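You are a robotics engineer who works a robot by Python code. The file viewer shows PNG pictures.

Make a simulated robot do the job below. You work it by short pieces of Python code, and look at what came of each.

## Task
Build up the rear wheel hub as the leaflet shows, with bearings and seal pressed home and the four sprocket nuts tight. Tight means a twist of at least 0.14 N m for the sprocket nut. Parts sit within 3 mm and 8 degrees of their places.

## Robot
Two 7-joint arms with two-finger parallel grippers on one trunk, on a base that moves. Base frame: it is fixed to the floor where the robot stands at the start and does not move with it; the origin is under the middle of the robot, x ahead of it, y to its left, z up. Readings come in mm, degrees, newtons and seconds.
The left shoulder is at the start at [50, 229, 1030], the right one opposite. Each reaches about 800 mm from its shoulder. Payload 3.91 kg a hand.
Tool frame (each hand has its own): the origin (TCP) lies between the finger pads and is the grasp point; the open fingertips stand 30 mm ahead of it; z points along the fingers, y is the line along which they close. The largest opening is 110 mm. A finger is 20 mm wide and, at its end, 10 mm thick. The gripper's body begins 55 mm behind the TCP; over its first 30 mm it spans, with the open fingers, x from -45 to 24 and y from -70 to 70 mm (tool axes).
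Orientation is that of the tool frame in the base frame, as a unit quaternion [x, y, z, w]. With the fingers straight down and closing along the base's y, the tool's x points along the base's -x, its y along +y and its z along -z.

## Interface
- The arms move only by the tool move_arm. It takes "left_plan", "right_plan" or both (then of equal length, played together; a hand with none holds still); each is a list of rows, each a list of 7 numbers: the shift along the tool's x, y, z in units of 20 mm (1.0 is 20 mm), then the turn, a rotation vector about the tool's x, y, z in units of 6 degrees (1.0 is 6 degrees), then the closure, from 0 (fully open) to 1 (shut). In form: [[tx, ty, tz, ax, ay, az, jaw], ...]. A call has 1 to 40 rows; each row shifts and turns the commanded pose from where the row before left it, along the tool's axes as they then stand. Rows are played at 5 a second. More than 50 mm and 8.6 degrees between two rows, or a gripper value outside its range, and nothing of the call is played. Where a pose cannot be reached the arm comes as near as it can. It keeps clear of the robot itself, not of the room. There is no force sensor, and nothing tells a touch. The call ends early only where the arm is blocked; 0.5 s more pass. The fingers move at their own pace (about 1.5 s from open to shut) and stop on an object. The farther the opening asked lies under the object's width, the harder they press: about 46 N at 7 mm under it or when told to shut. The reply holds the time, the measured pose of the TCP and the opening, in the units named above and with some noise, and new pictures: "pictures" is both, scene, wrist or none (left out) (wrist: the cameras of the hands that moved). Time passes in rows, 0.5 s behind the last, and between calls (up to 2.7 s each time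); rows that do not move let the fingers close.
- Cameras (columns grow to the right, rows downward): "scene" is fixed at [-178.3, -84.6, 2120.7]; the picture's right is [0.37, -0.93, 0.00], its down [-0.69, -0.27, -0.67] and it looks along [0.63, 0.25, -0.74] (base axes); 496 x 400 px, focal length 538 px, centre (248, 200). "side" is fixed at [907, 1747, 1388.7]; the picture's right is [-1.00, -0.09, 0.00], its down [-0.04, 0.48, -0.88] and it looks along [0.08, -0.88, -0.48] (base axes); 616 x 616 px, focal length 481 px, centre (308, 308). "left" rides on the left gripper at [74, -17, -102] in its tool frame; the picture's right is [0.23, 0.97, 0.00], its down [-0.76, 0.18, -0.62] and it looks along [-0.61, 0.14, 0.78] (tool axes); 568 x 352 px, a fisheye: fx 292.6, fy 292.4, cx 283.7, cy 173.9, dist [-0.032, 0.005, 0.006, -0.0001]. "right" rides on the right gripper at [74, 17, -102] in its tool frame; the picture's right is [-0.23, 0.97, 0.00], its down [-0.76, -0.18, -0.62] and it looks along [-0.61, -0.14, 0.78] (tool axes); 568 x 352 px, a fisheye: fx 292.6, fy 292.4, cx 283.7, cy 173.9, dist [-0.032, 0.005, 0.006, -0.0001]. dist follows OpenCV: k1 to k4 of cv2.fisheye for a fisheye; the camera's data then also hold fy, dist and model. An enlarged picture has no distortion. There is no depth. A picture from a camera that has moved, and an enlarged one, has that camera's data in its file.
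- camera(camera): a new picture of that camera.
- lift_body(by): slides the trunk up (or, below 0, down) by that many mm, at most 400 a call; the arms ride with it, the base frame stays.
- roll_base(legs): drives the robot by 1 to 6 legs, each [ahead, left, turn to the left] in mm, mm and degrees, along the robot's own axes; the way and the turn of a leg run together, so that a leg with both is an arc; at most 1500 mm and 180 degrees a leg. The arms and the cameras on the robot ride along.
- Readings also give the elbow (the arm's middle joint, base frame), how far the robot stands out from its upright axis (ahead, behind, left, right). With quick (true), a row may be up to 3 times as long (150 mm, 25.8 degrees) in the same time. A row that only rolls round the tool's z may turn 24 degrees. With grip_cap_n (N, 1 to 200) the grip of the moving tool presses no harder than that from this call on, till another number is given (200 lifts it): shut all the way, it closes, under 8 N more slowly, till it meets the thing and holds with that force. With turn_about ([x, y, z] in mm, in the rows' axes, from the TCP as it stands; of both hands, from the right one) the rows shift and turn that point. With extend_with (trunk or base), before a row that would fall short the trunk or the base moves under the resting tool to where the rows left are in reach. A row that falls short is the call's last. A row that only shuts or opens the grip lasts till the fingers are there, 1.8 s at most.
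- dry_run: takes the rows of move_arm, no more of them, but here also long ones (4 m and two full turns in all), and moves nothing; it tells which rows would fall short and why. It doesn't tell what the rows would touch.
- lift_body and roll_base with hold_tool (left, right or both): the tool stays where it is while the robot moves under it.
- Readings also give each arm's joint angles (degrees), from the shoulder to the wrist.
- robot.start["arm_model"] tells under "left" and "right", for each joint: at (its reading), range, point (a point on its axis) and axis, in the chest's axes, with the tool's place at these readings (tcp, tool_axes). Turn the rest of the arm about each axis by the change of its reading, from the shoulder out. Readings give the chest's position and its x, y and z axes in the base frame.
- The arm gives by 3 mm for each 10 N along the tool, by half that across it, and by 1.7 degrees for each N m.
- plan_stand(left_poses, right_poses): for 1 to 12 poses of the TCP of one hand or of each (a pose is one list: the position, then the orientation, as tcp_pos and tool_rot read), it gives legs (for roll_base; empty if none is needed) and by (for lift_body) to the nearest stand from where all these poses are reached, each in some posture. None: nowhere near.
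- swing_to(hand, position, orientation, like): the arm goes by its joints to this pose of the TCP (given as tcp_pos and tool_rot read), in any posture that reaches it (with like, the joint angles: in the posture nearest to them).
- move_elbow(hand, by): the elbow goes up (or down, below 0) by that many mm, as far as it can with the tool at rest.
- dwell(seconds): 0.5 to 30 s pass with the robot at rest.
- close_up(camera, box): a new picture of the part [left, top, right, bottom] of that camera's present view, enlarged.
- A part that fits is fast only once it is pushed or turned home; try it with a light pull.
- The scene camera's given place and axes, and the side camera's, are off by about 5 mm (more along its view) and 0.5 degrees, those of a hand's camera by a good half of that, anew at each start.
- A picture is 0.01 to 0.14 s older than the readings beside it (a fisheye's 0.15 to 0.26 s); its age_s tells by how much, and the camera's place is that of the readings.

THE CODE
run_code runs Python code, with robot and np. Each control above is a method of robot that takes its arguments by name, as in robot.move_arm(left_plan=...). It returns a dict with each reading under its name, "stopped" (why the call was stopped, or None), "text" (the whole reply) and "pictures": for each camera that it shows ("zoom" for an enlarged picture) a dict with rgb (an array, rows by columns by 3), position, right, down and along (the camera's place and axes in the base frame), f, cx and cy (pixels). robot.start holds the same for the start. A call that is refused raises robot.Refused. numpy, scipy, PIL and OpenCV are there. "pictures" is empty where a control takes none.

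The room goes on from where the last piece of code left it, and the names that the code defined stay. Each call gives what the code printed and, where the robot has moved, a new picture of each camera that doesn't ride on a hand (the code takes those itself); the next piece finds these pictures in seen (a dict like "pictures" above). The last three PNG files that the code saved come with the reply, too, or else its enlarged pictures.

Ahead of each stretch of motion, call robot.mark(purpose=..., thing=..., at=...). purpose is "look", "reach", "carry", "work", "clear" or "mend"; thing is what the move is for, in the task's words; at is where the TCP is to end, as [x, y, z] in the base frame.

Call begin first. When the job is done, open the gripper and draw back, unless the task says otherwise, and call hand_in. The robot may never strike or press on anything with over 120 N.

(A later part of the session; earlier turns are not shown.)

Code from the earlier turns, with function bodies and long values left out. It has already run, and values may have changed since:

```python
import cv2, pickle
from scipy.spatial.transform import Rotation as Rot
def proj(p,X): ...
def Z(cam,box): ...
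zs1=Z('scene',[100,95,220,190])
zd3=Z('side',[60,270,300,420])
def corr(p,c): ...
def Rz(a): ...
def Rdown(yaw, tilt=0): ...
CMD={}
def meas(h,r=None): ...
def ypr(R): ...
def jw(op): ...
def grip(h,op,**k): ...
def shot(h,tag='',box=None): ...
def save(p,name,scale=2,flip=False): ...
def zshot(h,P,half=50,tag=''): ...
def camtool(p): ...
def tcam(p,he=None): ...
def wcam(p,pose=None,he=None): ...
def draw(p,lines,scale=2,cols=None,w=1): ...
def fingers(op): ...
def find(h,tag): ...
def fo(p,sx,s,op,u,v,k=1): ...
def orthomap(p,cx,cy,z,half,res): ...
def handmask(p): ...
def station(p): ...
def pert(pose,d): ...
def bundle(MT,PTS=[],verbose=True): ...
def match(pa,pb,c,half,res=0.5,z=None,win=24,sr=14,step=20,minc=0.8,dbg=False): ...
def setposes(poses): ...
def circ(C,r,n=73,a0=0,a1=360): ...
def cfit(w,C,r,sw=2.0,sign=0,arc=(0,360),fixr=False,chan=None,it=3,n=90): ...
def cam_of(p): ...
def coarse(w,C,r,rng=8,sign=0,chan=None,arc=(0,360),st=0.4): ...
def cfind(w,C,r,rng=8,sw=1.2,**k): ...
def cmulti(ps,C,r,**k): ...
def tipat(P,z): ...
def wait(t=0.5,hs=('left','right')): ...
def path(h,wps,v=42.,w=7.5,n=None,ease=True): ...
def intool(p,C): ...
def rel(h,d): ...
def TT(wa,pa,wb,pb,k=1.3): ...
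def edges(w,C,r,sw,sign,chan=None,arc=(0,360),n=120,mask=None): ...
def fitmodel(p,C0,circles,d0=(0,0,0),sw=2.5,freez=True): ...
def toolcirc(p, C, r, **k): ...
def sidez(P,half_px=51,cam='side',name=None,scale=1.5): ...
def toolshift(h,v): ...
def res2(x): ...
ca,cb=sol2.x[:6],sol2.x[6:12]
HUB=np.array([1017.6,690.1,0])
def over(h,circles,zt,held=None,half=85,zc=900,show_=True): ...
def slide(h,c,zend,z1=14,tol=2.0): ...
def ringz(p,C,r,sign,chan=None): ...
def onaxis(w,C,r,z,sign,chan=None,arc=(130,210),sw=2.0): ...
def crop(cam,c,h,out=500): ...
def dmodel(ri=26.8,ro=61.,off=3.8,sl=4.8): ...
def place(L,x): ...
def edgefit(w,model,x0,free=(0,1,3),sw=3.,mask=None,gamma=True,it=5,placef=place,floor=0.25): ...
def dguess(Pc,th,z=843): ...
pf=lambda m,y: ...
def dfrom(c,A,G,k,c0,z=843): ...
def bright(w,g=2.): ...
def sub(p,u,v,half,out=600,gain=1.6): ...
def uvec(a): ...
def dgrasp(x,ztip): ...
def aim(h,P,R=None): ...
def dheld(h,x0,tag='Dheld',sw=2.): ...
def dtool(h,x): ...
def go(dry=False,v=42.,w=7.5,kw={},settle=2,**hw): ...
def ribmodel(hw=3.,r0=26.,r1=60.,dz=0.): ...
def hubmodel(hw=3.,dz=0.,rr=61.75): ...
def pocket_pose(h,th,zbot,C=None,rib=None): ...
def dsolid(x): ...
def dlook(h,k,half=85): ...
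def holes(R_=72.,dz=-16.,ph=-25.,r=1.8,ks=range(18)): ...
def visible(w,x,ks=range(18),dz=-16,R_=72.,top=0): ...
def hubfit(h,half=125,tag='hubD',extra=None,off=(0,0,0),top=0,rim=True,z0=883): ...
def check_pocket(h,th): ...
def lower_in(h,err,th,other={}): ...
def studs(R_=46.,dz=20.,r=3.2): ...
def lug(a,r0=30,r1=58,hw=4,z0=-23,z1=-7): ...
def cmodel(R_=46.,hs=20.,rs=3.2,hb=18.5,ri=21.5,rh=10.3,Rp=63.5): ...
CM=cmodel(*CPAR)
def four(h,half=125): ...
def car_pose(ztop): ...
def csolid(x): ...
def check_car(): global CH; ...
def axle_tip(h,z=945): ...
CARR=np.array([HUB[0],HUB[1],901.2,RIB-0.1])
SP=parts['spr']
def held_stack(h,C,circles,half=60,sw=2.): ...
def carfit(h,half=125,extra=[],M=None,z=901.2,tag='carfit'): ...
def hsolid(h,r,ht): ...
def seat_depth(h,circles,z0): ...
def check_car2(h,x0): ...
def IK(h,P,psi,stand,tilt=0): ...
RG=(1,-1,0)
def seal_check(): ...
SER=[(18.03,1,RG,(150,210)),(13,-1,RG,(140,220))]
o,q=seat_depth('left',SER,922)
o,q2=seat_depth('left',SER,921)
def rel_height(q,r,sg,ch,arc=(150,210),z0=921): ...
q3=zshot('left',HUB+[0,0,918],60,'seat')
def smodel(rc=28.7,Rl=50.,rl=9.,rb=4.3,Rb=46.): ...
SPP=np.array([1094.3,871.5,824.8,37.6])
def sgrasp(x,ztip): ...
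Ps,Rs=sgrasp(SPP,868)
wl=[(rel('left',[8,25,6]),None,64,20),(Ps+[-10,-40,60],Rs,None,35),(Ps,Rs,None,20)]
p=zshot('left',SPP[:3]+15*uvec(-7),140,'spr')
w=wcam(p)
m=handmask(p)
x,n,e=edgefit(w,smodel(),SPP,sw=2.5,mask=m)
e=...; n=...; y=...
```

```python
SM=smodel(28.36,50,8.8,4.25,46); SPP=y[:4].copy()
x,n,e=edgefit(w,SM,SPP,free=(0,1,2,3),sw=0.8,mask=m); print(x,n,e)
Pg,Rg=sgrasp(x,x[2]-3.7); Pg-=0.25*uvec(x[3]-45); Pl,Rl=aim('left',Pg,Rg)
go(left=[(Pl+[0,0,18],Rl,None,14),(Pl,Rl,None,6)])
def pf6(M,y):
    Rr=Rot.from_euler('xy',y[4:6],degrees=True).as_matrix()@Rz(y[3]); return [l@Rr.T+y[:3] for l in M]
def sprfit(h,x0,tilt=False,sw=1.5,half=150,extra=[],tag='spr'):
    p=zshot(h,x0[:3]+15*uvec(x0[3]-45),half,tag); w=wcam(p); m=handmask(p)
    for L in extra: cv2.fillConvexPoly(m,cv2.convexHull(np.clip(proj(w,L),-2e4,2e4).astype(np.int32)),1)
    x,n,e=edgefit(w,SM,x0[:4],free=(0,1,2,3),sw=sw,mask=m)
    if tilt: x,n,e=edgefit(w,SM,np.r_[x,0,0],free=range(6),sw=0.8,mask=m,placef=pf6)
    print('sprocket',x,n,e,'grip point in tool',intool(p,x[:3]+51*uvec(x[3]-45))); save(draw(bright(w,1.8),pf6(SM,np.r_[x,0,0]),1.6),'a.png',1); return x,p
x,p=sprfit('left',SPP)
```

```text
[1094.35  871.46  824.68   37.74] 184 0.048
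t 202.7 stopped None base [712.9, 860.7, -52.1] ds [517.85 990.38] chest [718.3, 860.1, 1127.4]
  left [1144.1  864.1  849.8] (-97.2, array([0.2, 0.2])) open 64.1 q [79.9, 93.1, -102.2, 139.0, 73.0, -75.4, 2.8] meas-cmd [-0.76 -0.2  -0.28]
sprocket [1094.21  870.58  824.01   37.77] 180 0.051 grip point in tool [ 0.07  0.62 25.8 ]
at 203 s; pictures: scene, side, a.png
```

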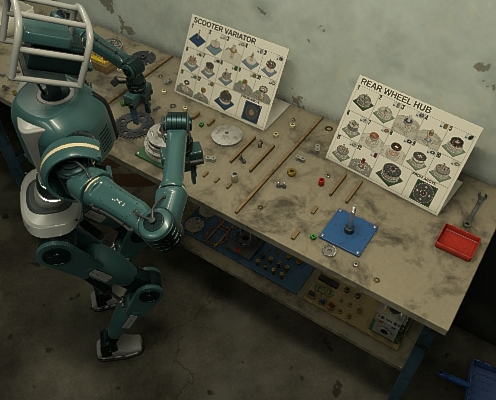

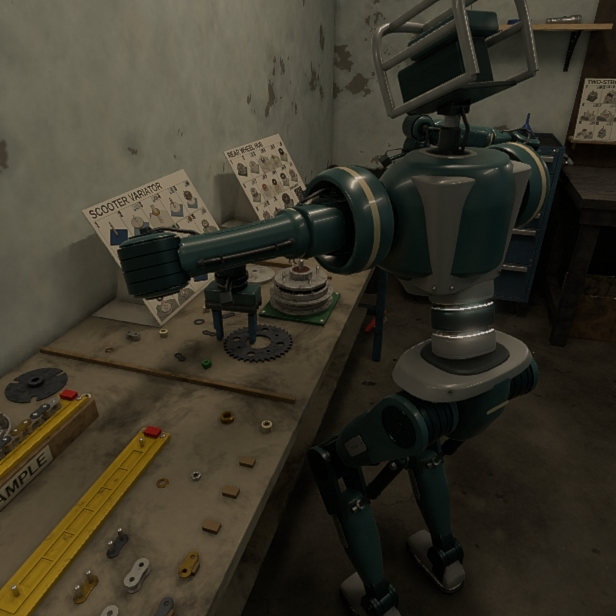

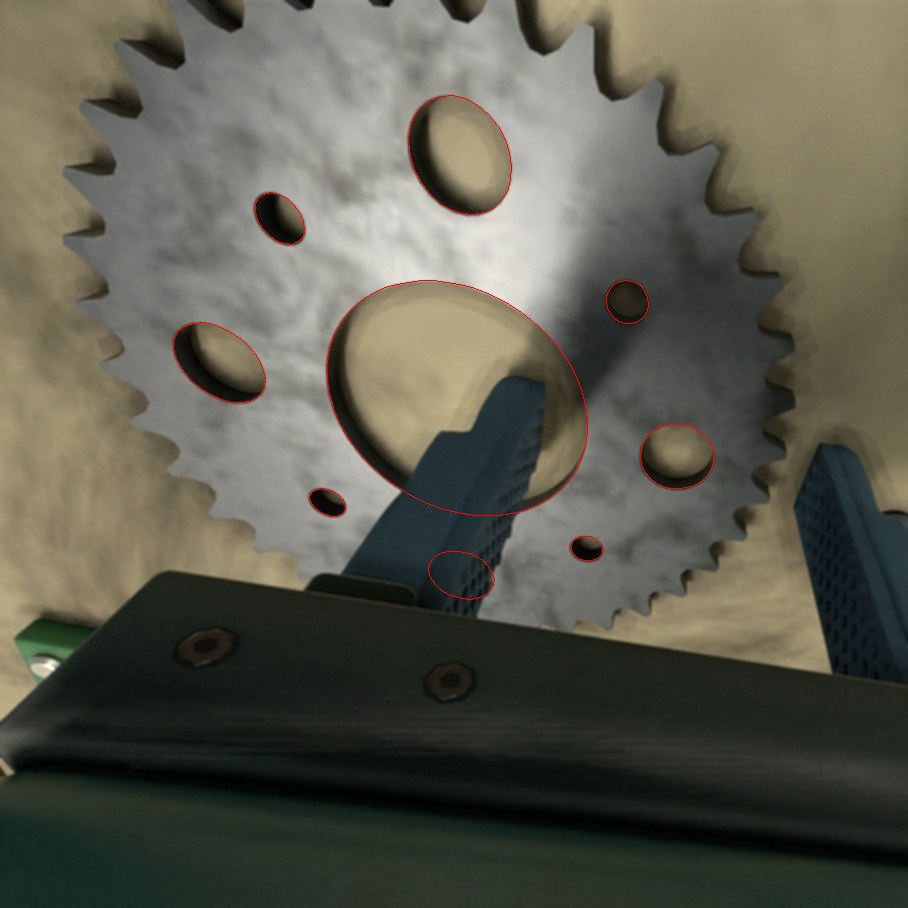

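```python
grip('left',0)
x,p=sprfit('left',x); SH=dtool('left',x); print(SH)
robot.mark(purpose='carry',thing='sprocket',at=[1067.5,679.5,951])
go(left=[(rel('left',[0,0,6]),None,None,3),(rel('left',[0,0,20]),None,None,7)])
P,R=meas('left'); x,p=sprfit('left',np.r_[P+R@SH[:3],ypr(R)[0]+SH[3]],tilt=True,sw=2.5)
q=sidez(x[:3],51); save(bright(q,2),'b.png',1.4)
```

```text
t 203.8 stopped None base [712.9, 860.7, -52.1] ds [517.85 990.38] chest [718.4, 860.1, 1127.4]
  left [1144.3  863.7  849.8] (-97.3, array([0.2, 0.3])) open 47.0 q [79.9, 93.0, -102.1, 138.9, 73.1, -75.5, 2.8] meas-cmd [-0.56 -0.6  -0.28]
sprocket [1094.26  870.2   823.87   38.4 ] 183 0.062 grip point in tool [ 0.56  0.47 25.93]
[ -0.05 -50.53  25.8  135.7 ]
t 205.7 stopped None base [712.9, 860.7, -52.1] ds [517.85 990.38] chest [718.7, 860.1, 1127.4]
  left [1145.3  863.7  871.5] (-97.4, array([-0.2,  0.3])) open 46.9 q [81.7, 94.4, -99.0, 140.0, 77.0, -78.7, 1.5] meas-cmd [ 0.44 -0.6   1.42]
sprocket [1095.03  870.23  845.98   38.25    0.18    0.3 ] 183 0.056 grip point in tool [ 0.48  0.42 25.52]
at 206 s; pictures: scene, side, a.png, b.png
```

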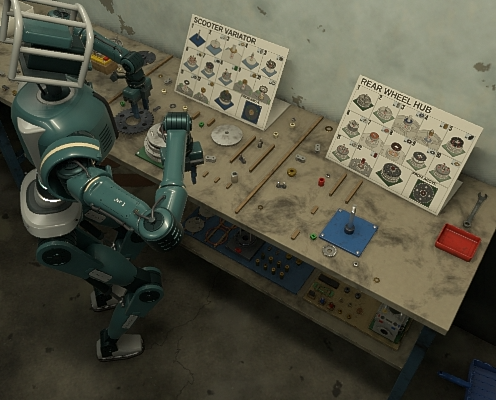

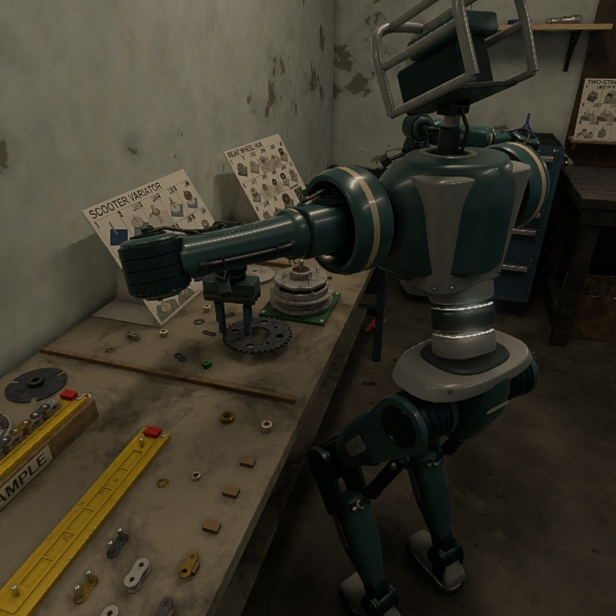

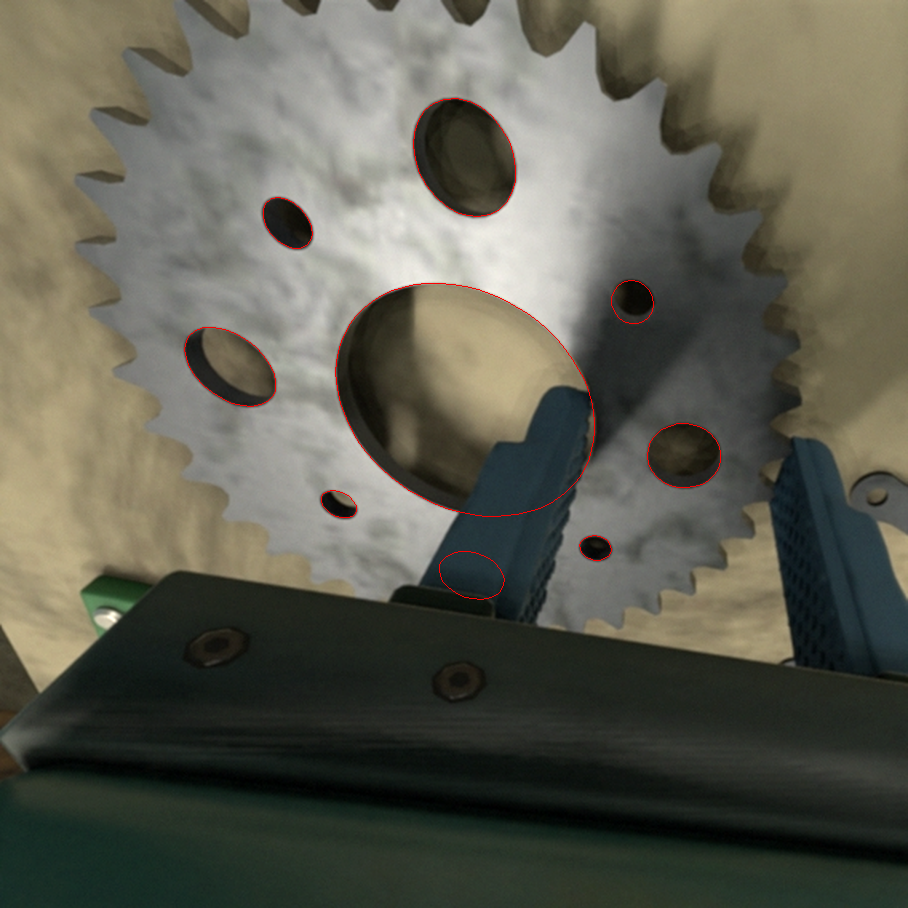

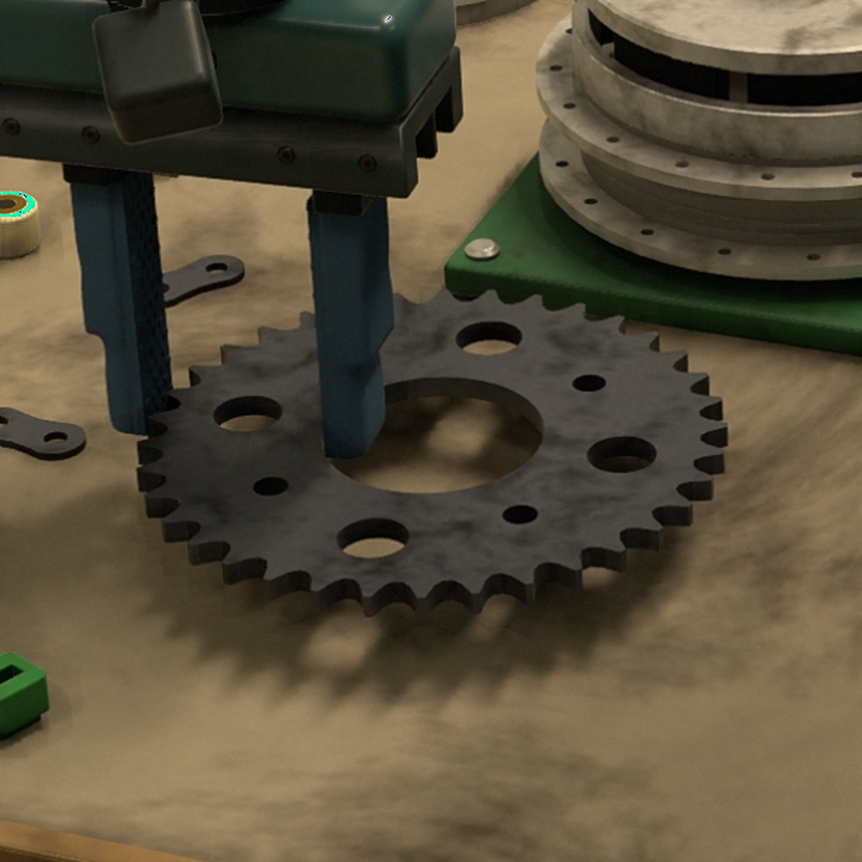

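```python
import inspect
p=robot.camera(camera='scene')['pictures']['scene']; save(p,'a.png',2)
p=robot.camera(camera='left')['pictures']['left']; save(p,'b.png',2)
p=robot.camera(camera='side')['pictures']['side']; save(p,'c.png',1.5)
```

```text
at 206 s; pictures: a.png, b.png, c.png
```

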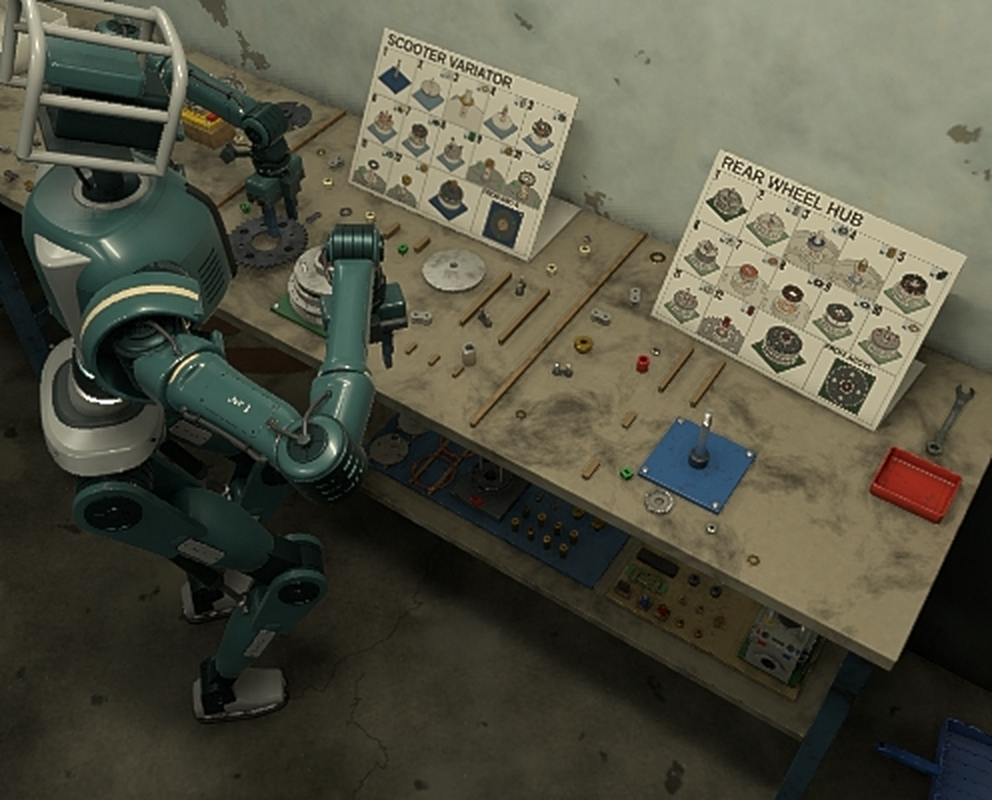

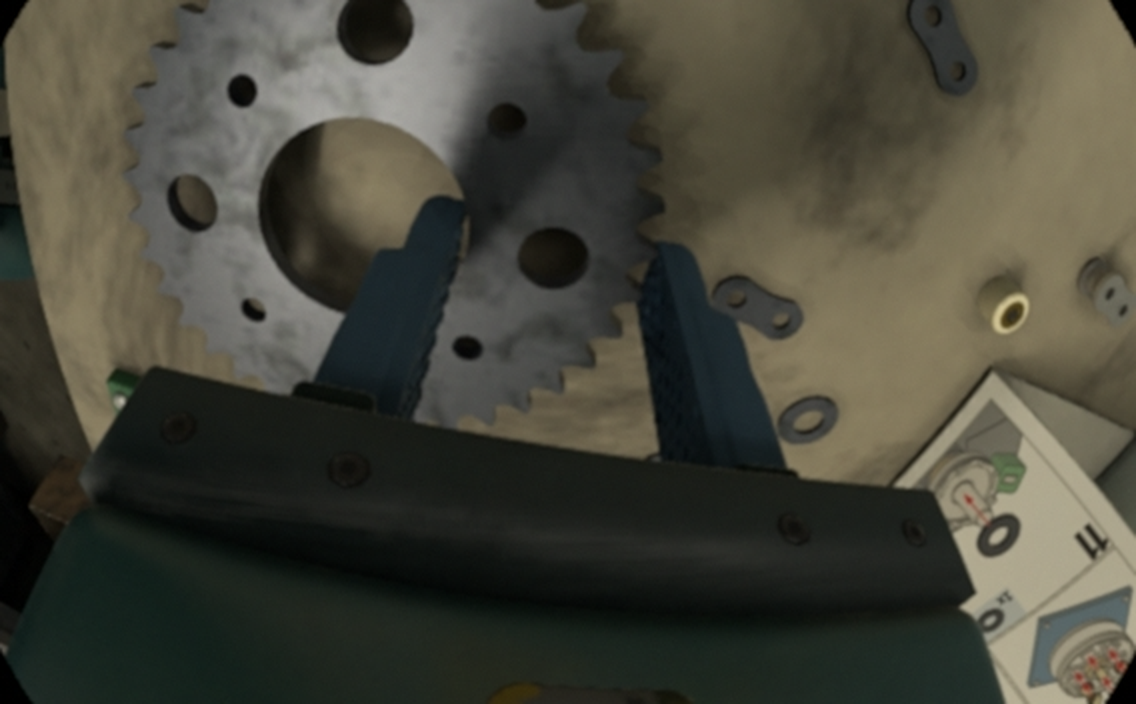

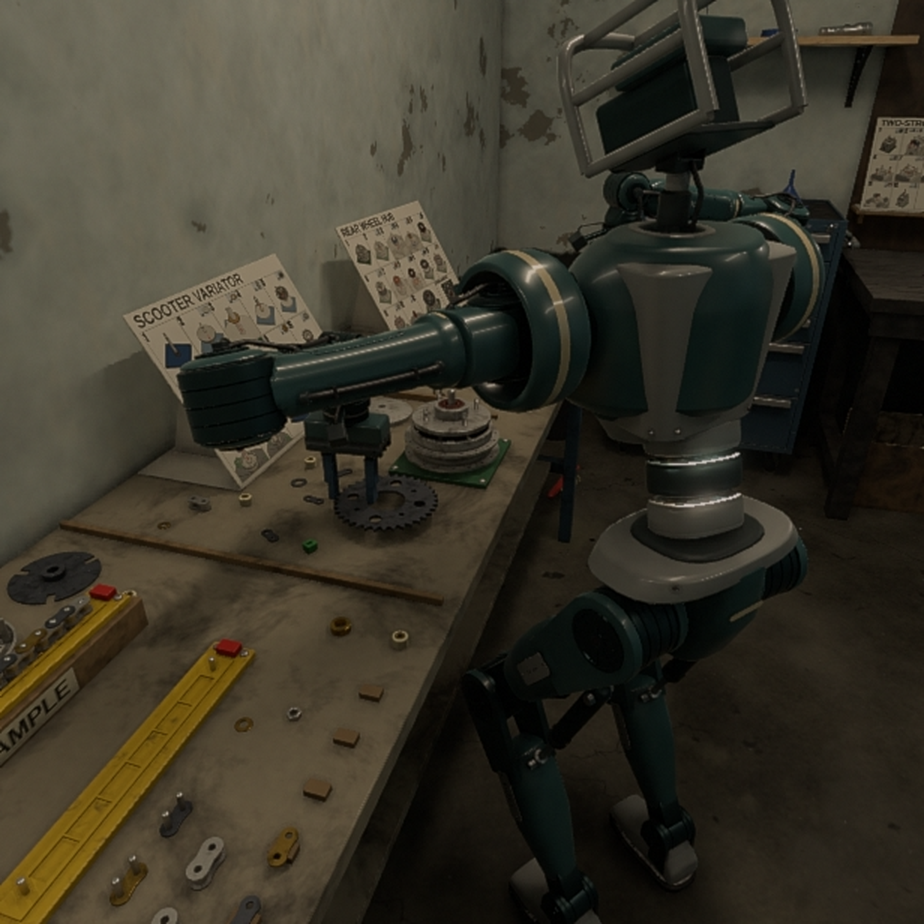

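```python
p=Z('scene',[325,75,485,215]); save(p,'a.png',2)
psi=-102.7
R=Rdown(psi); 
Ptg=np.array([HUB[0],HUB[1],0.])-R@np.array([SH[0],SH[1],0.]); Ptg[2]=0; print(Ptg)
P0=CMD['left'][0]
Pc,Rc=aim('left',Ptg+[0,0,988],R)
go(dry=True,left=[(P0+[3,3,60],None,None),(P0+[-15,-30,112],None,None),(Pc,Rc,None)])
print(meas('left'),CARR)
```

```text
[1066.9   679.04    0.  ]
every row is in reach
(array([1145.3,  863.7,  871.5]), array([[ 0.13,  0.99, -0.  ],
       [ 0.99, -0.13,  0.  ],
       [ 0.  , -0.  , -1.  ]])) [1017.6  690.1  901.2   32.9]
at 206 s; pictures: scene, side, a.png
```

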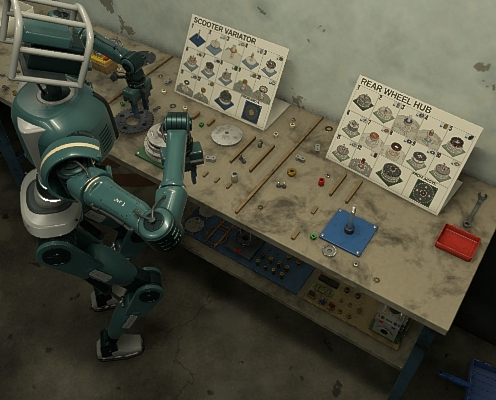

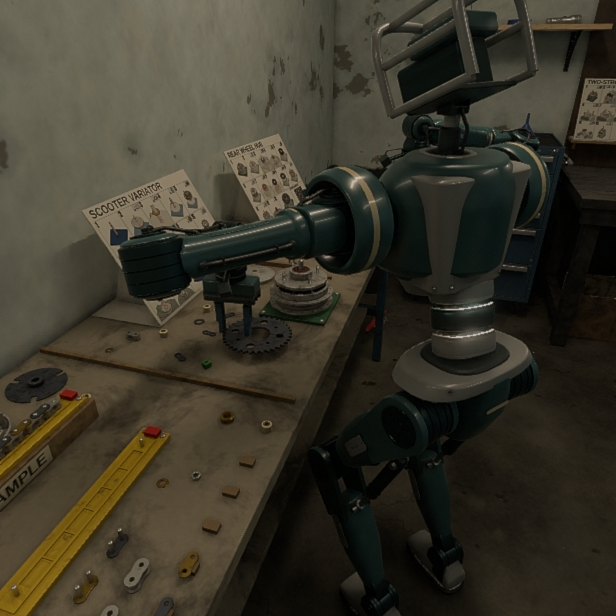

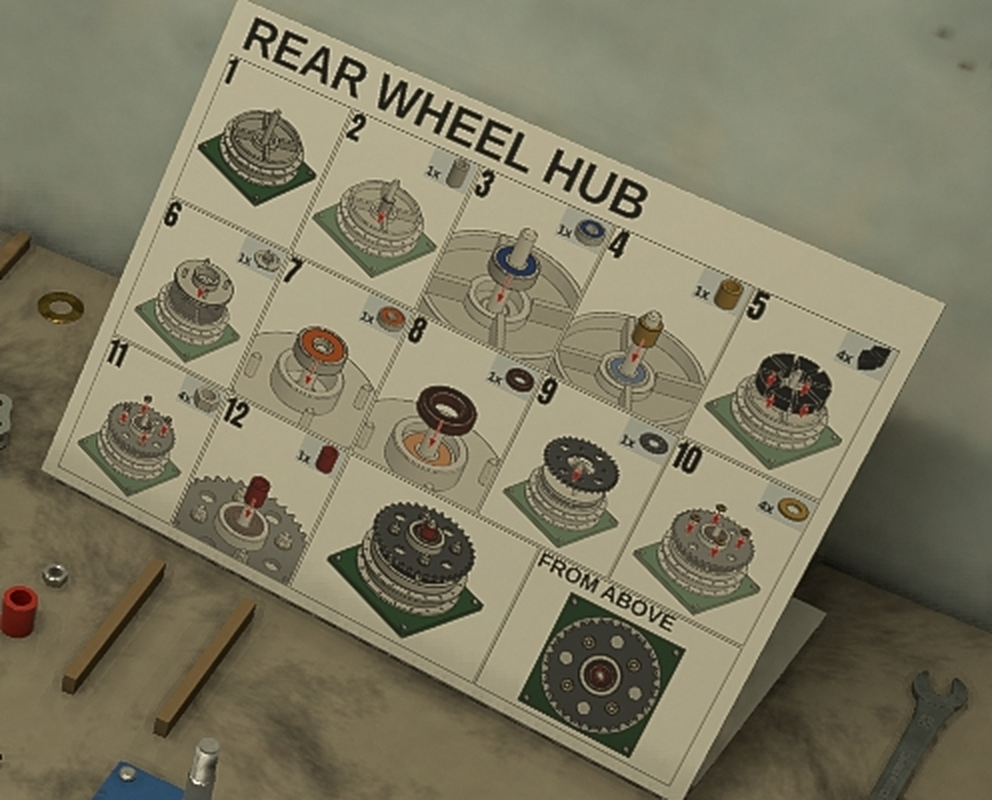

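```python
robot.mark(purpose='carry',thing='sprocket',at=[1066.9,679.0,951.5])
Pc,Rc=aim('left',Ptg+[0,0,984],R)
go(v=32,left=[(P0+[2,2,60],None,None),(P0+[-15,-30,114],None,None),(Pc+[8,18,4],None,None),(Pc,Rc,None,16)])
def sprpred(h='left'):
    P,R=meas(h); return np.r_[P+R@SH[:3],ypr(R)[0]+SH[3]]
x0=sprpred(); print(x0)
x,p=sprfit('left',x0,tilt=True)
print(dtool('left',x))
save(bright(wcam(p),1.8),'b.png',1.6)
```

```text
t 208.5 stopped None base [712.9, 860.7, -52.1] ds [517.85 990.38] chest [719.0, 860.4, 1126.5]
  left [1065.3  678.6  982.5] (-102.3, array([ 0.1, -0.2])) open 46.9 q [98.5, 48.9, -89.7, 125.0, 98.3, -92.3, 25.8] meas-cmd [-1.16 -1.04 -0.08]
[1016.    689.27  956.54   33.4 ]
sprocket [1015.98  689.22  956.62   33.28   -0.1     0.04] 180 0.056 grip point in tool [ 0.45  0.47 25.88]
[ -0.1  -50.53  25.73 135.58]
at 209 s; pictures: scene, side, a.png, b.png
```

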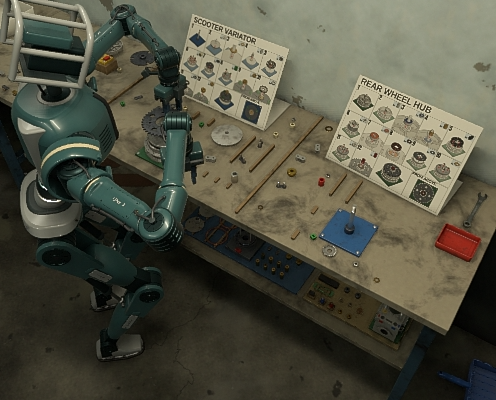

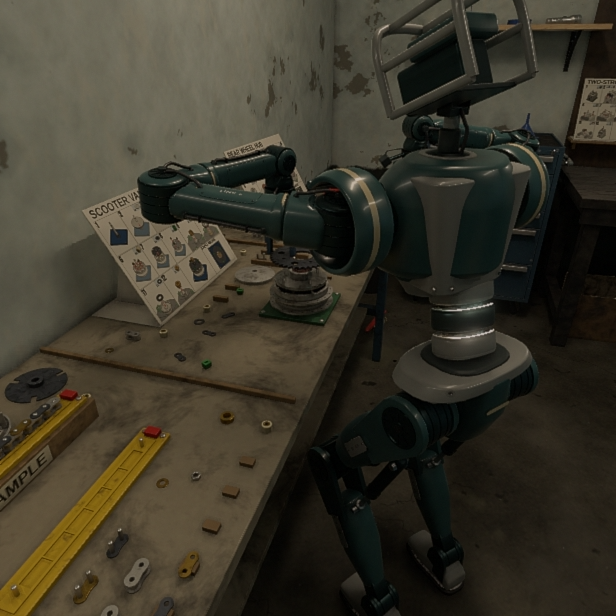

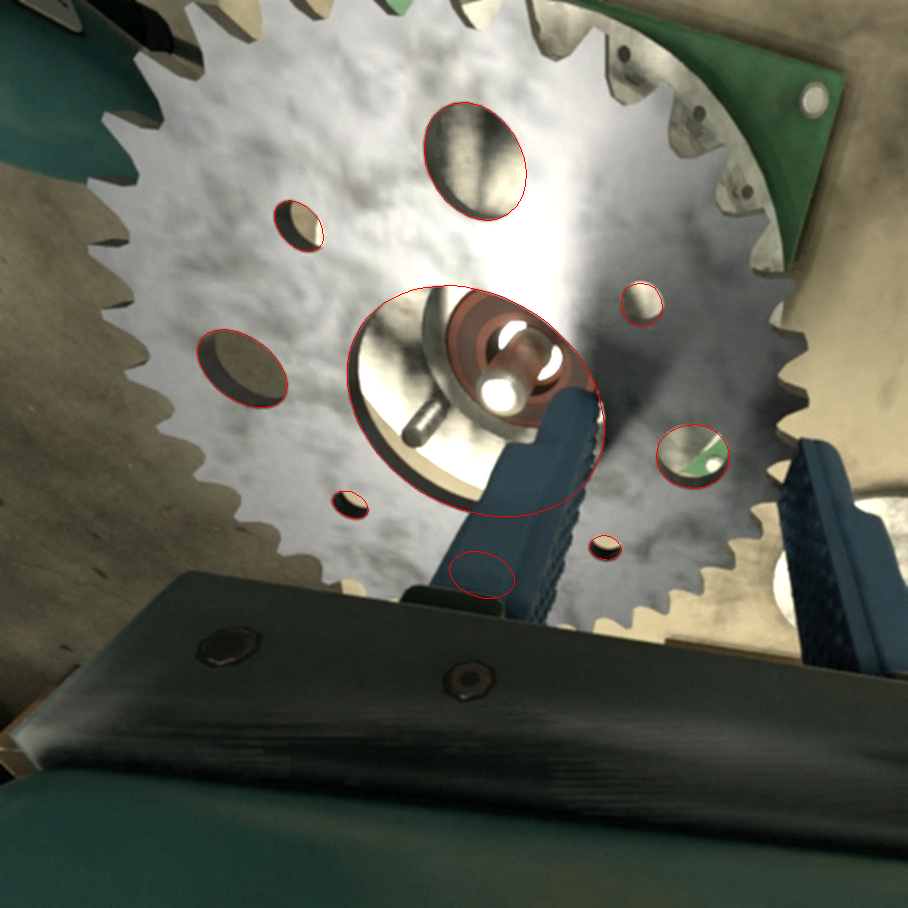

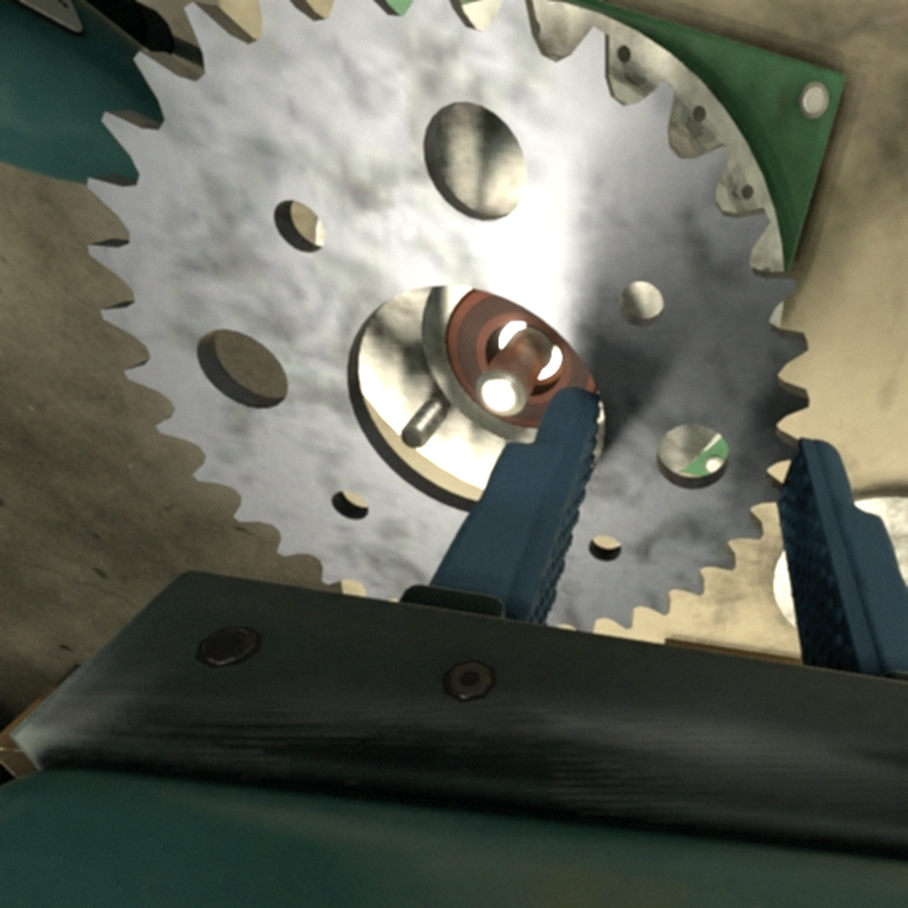

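```python
p2=zshot('left',HUB+[0,0,932],52,'thru'); w=wcam(p2)
c,r_,e=cfind(w,HUB+[0,0,945],3.8,sign=-1,rng=3,sw=0.6); print('tip',c,r_,e)
c2,r2,e2=cfit(w,np.r_[c[:2],945],4.0,sw=0.8,sign=-1); print(c2,r2,e2)
studs=[HUB+46*uvec(33+90*k)+[0,0,921.1] for k in range(4)]
L=[circ(HUB+[0,0,945],4),circ(HUB+[0,0,943],6),circ(HUB+[0,0,921.2],21),circ(HUB+[0,0,921.2],10.5),circ(HUB+[0,0,919.7],28)]+[circ(s,3.06) for s in studs]+[circ(s-[0,0,1],4) for s in studs]
save(draw(bright(w,1.2),L,1.6),'a.png',1); save(bright(w,1.2),'b.png',1.6)
print([ (np.round(l.mean(0),1),len(l)) for l in CM])
```

```text
tip [1017.21  688.74  945.  ] 3.4479820298947024 0.03758309344372979
[1017.21  688.74  945.  ] 3.447978064387594 0.0376026287242297
[(array([46.2, -0. , 19.9]), 20), (array([ 0.2, 46. , 19.9]), 20), (array([-45.9,   0. ,  19.9]), 20), (array([  0.2, -46. ,  19.9]), 20), (array([ 0.7, -0. ,  0. ]), 90), (array([ 0.4,  0. , 18.5]), 60), (array([ 0.3, -0. ,  0. ]), 40)]
at 209 s; pictures: a.png, b.png
```

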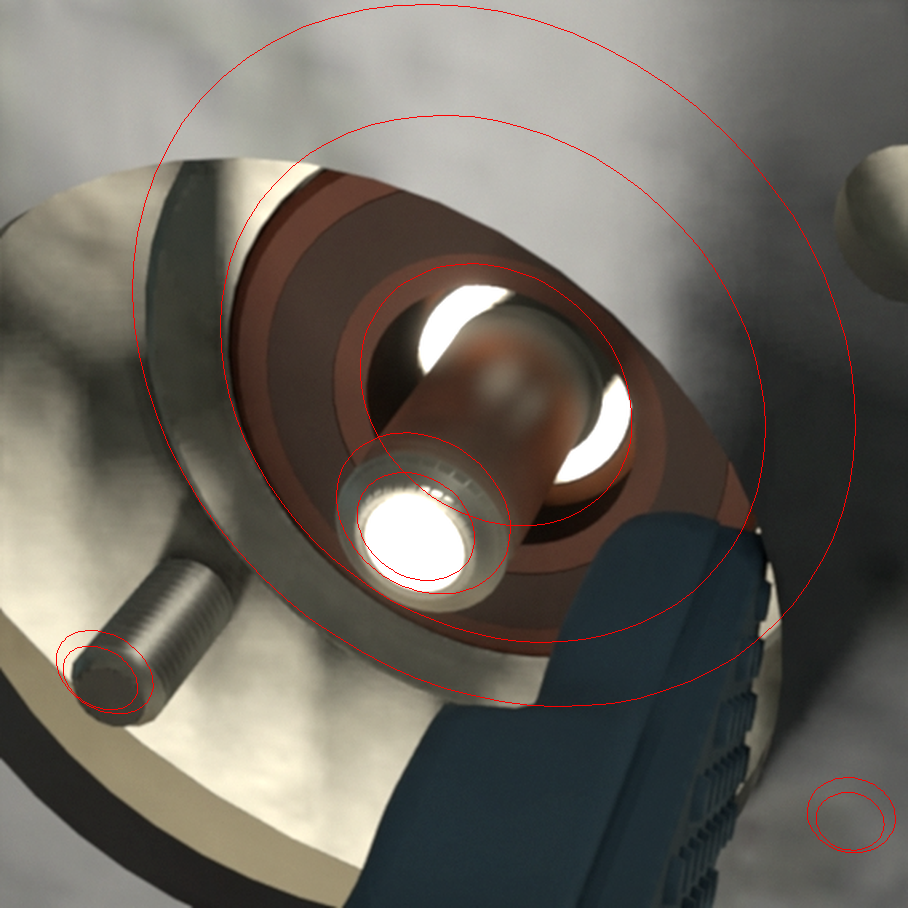

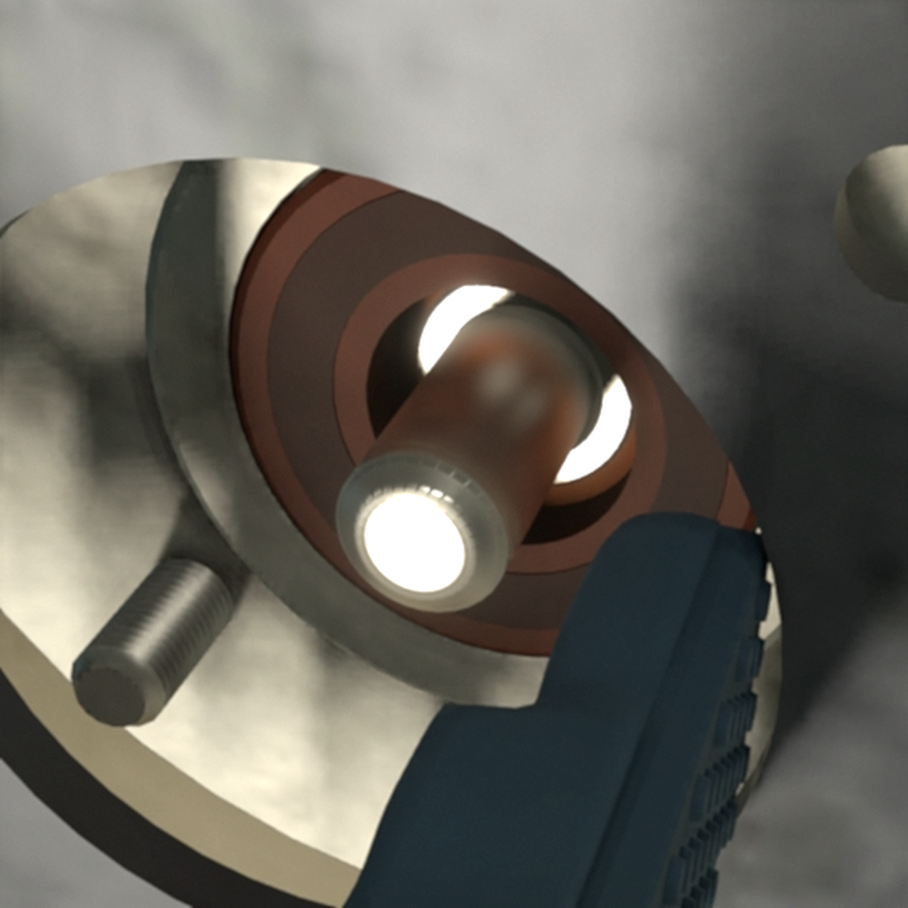

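```python
cc=np.r_[c[:2]-x[:2],0]
Rc=Rz(33.0-x[3])@CMD['left'][1]
# turn about the sprocket's centre, not the TCP
dturn=(Rz(33.0-x[3])-np.eye(3))@np.r_[meas('left')[0][:2]-x[:2],0]
P=rel('left',cc+dturn)
go(left=[(P+[0,0,-8],Rc,None,8),(P+[0,0,-27.5],Rc,None,8)])
x,p=sprfit('left',sprpred(),tilt=True); print(dtool('left',x))
save(bright(wcam(p),1.5),'b.png',1.6)
sidez(HUB+[0,0,915],40,name='c.png')
```

```text
t 209.9 stopped None base [712.8, 860.7, -52.1] ds [517.76 990.36] chest [719.0, 860.4, 1126.5]
  left [1067.7  676.9  955.3] (-102.9, array([ 0.5, -0.1])) open 46.9 q [95.3, 48.9, -91.8, 125.7, 93.6, -90.0, 25.7] meas-cmd [ 0.05 -2.02  0.22]
sprocket [1018.56  688.04  928.95   32.74   -0.14   -0.29] 181 0.056 grip point in tool [ 0.43  0.39 26.35]
[ -0.15 -50.61  25.92 135.64]
at 210 s; pictures: scene, side, a.png, b.png, c.png
```

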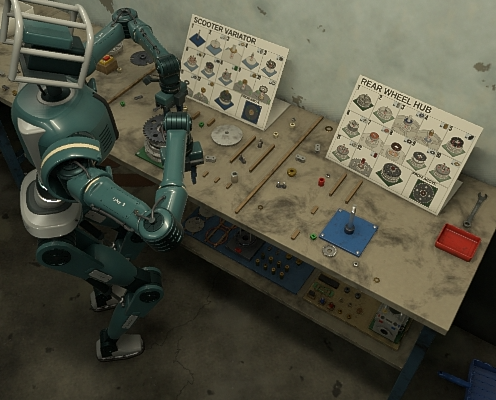

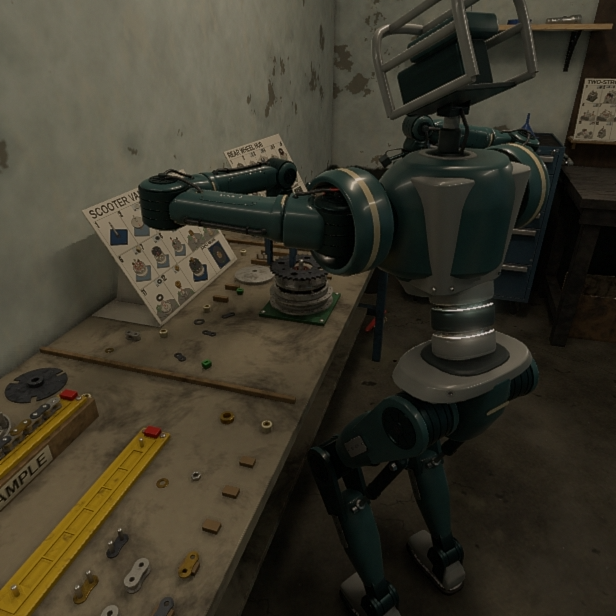

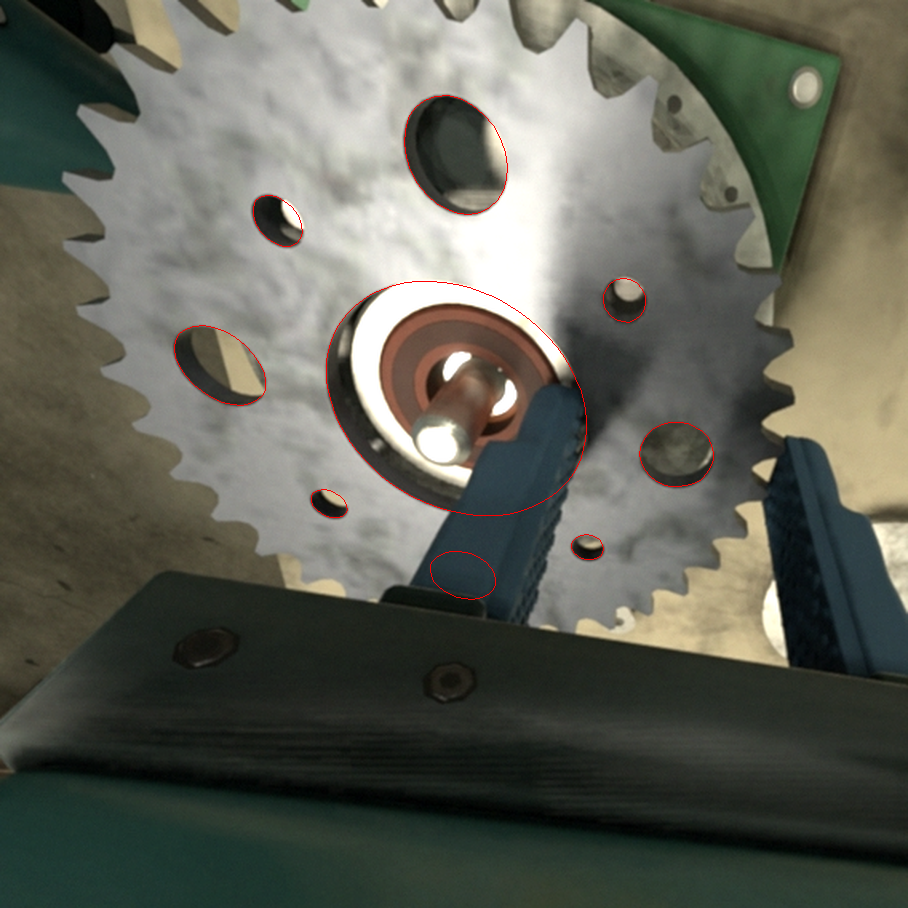

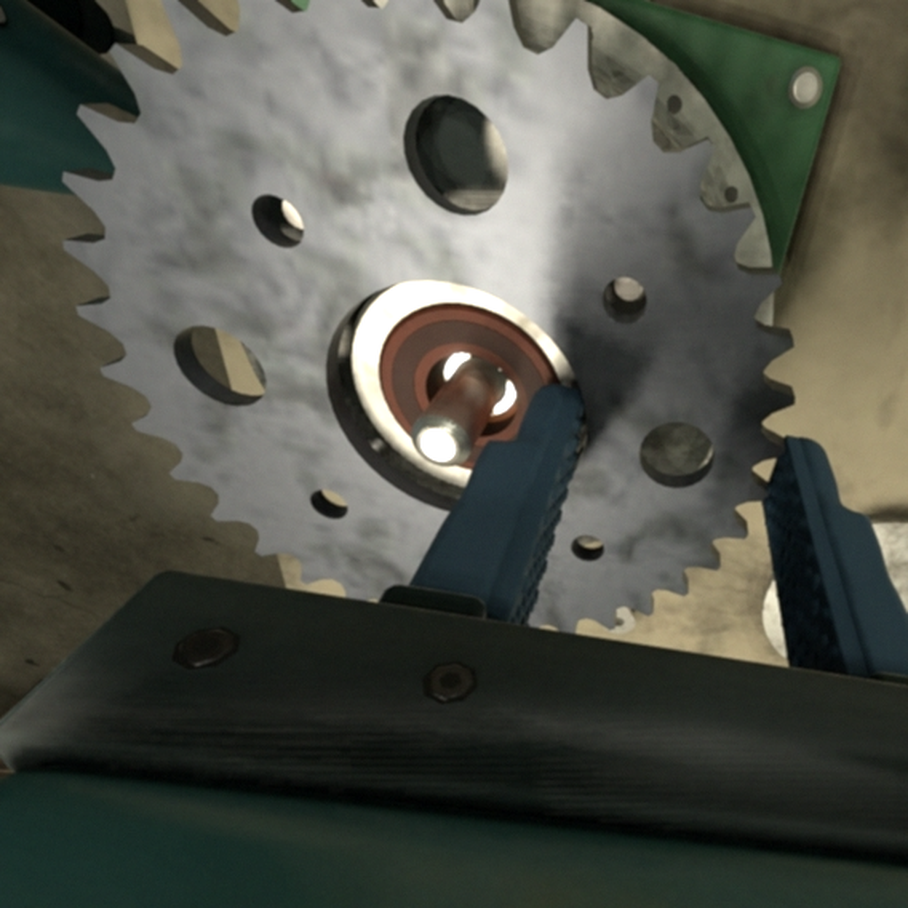

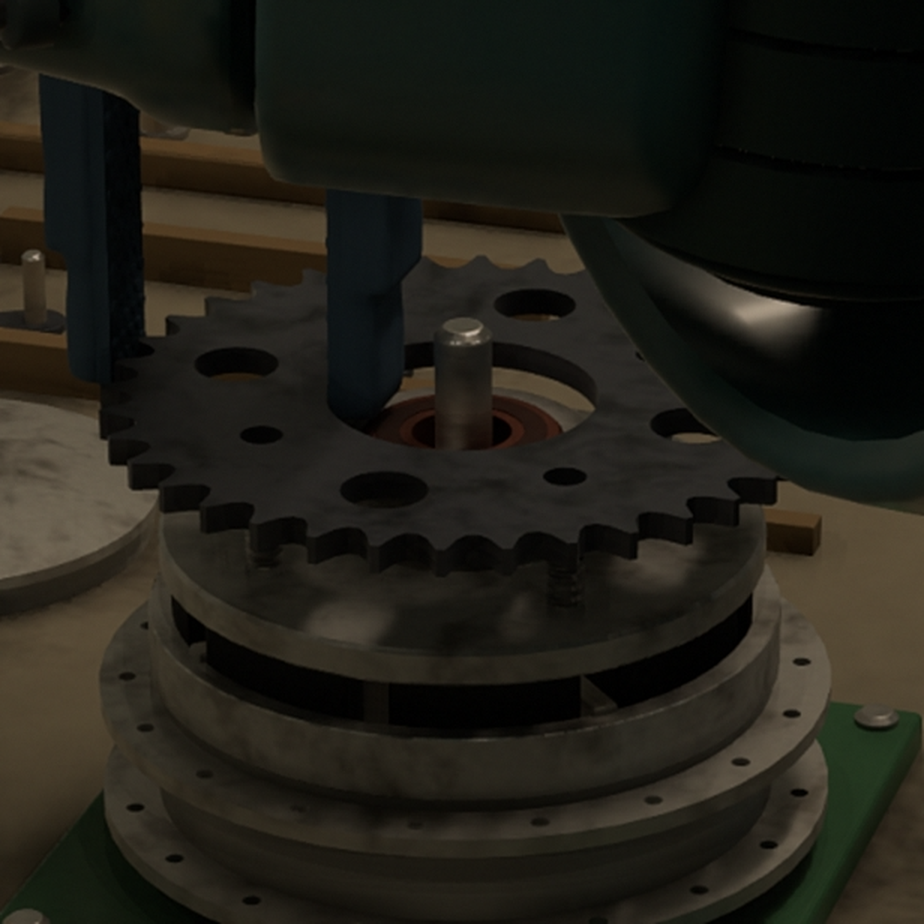

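```python
def holeshots(x,names=('a.png','b.png','c.png')):
    ps={}
    tiles=[]
    for k in range(4):
        H=x[:3]+46*uvec(x[3]+90*k); q=zshot('left',H-[0,0,4],14,'hole%d'%k); ps[k]=q; w=wcam(q)
        L=[circ(H,4.25),circ(H-[0,0,6],4.25)]
        tiles.append(draw(bright(w,1.3),L,0.8))
    save(np.vstack([np.hstack(tiles[:2]),np.hstack(tiles[2:])]),names[0],1)
    return ps
ps=holeshots(x)
p2=zshot('left',x[:3]-[0,0,3],58,'thru'); w=wcam(p2)
c,r_,e=cfind(w,np.r_[x[:2],945],3.45,sign=-1,rng=3,sw=0.6); print('tip',c,r_,e, c[:2]-x[:2])
for z,r,sg,ch,arc in[(921.2,13.0,0,None,(120,340)),(921.2,18.3,0,None,(120,340)),(921.2,10.5,0,None,(120,340)),(919.7,21,1,None,(150,330)),(919.7,27,-1,None,(100,220))]:
    c2,r2,e2=cfit(w,np.r_[x[:2],z],r,sw=1.2,sign=sg,chan=ch,arc=arc); print(z,r,c2[:2]-x[:2],r2,e2)
save(draw(bright(w,1.),[circ(np.r_[x[:2],921.2],r) for r in(10.5,13,18.3,21)]+[circ(x[:3],28.36),circ(x[:3]-[0,0,6],28.36)],1.6),'b.png',1)
```

```text
tip [1018.74  688.58  945.  ] 3.408715379339184 0.027319128766130074 [0.18 0.54]
921.2 13.0 [0.5  0.38] 12.916693582138704 0.033666136735089225
921.2 18.3 [0.47 0.24] 18.08239033755861 0.01845290334686922
921.2 10.5 [0.52 0.36] 10.460458883178863 0.005409380462770841
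919.7 21 [0.49 0.23] 21.46014825398563 0.032090342165625785
919.7 27 [0.44 0.17] 27.099310405947396 0.04231901409528405
at 210 s; pictures: a.png, b.png
```

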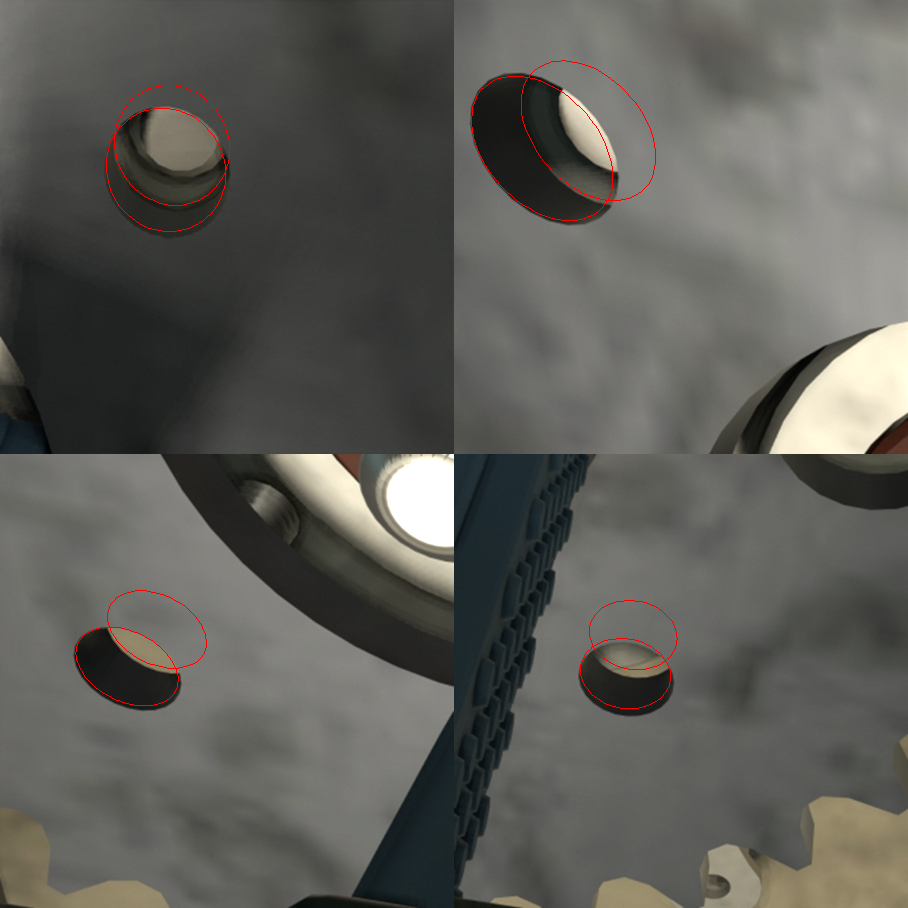

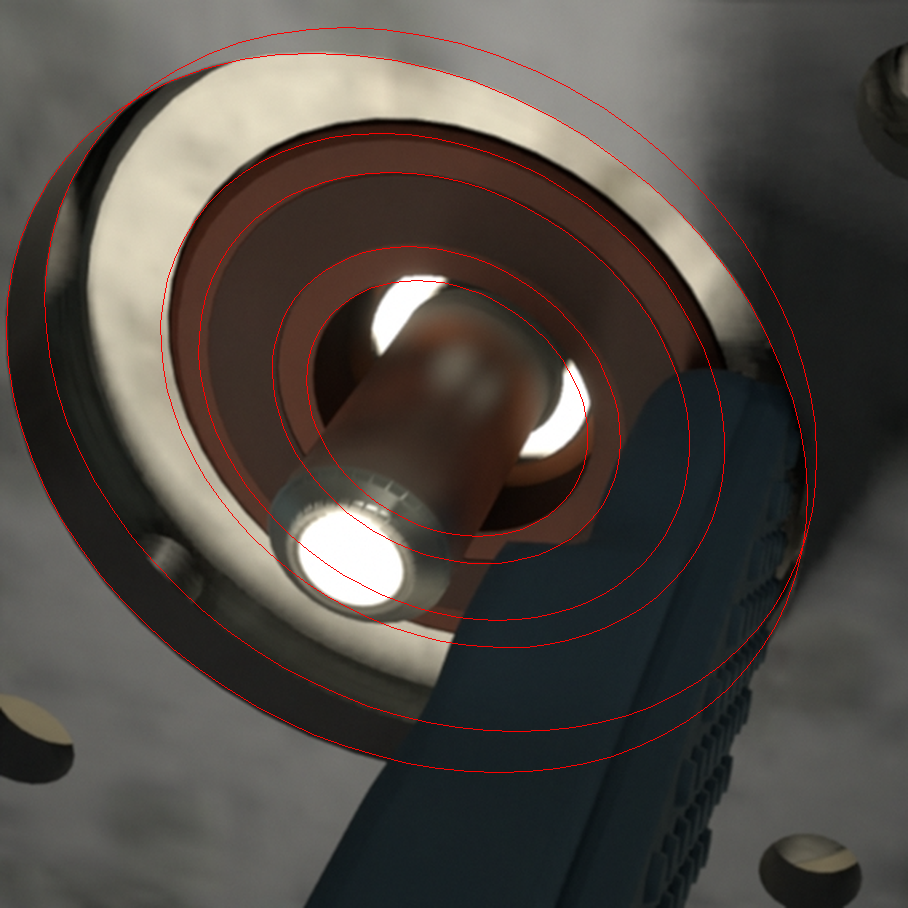

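```python
def studrel(ps,x,zs=921.1,show=True):
    out={}; tiles=[]
    for k,arc in((0,(-190,0)),(1,(-250,-110))):
        w=wcam(ps[k]); H=x[:3]+46*uvec(x[3]+90*k)
        ch,rh,eh=cfit(w,H,4.45,sw=0.5,fixr=True); 
        cs,rs,es=cfit(w,np.r_[H[:2]+[.4,.2],zs],3.06,sw=0.7,sign=-1,arc=arc,fixr=True)
        print(k,'hole',ch-H,eh,'stud-hole',cs[:2]-ch[:2],es,'ray',((cs-w['position'])/(cs-w['position'])[2])[:2]); out[k]=(ch,cs)
        tiles.append(draw(bright(w,1.3),[circ(ch,4.45),circ(cs,3.06,40,*arc)],1.2))
    save(np.hstack(tiles),'a.png',1); return out
o=studrel(ps,x)
```

```text
0 hole [ 0.05 -0.15  0.  ] 0.044484204516242354 stud-hole [0.33 0.95] 0.036686324329074704 ray [0.09 0.27]
1 hole [ 0.12 -0.03  0.  ] 0.011935630503203232 stud-hole [0.24 0.23] 0.013318022499748228 ray [0.56 0.17]
at 210 s; pictures: a.png
```

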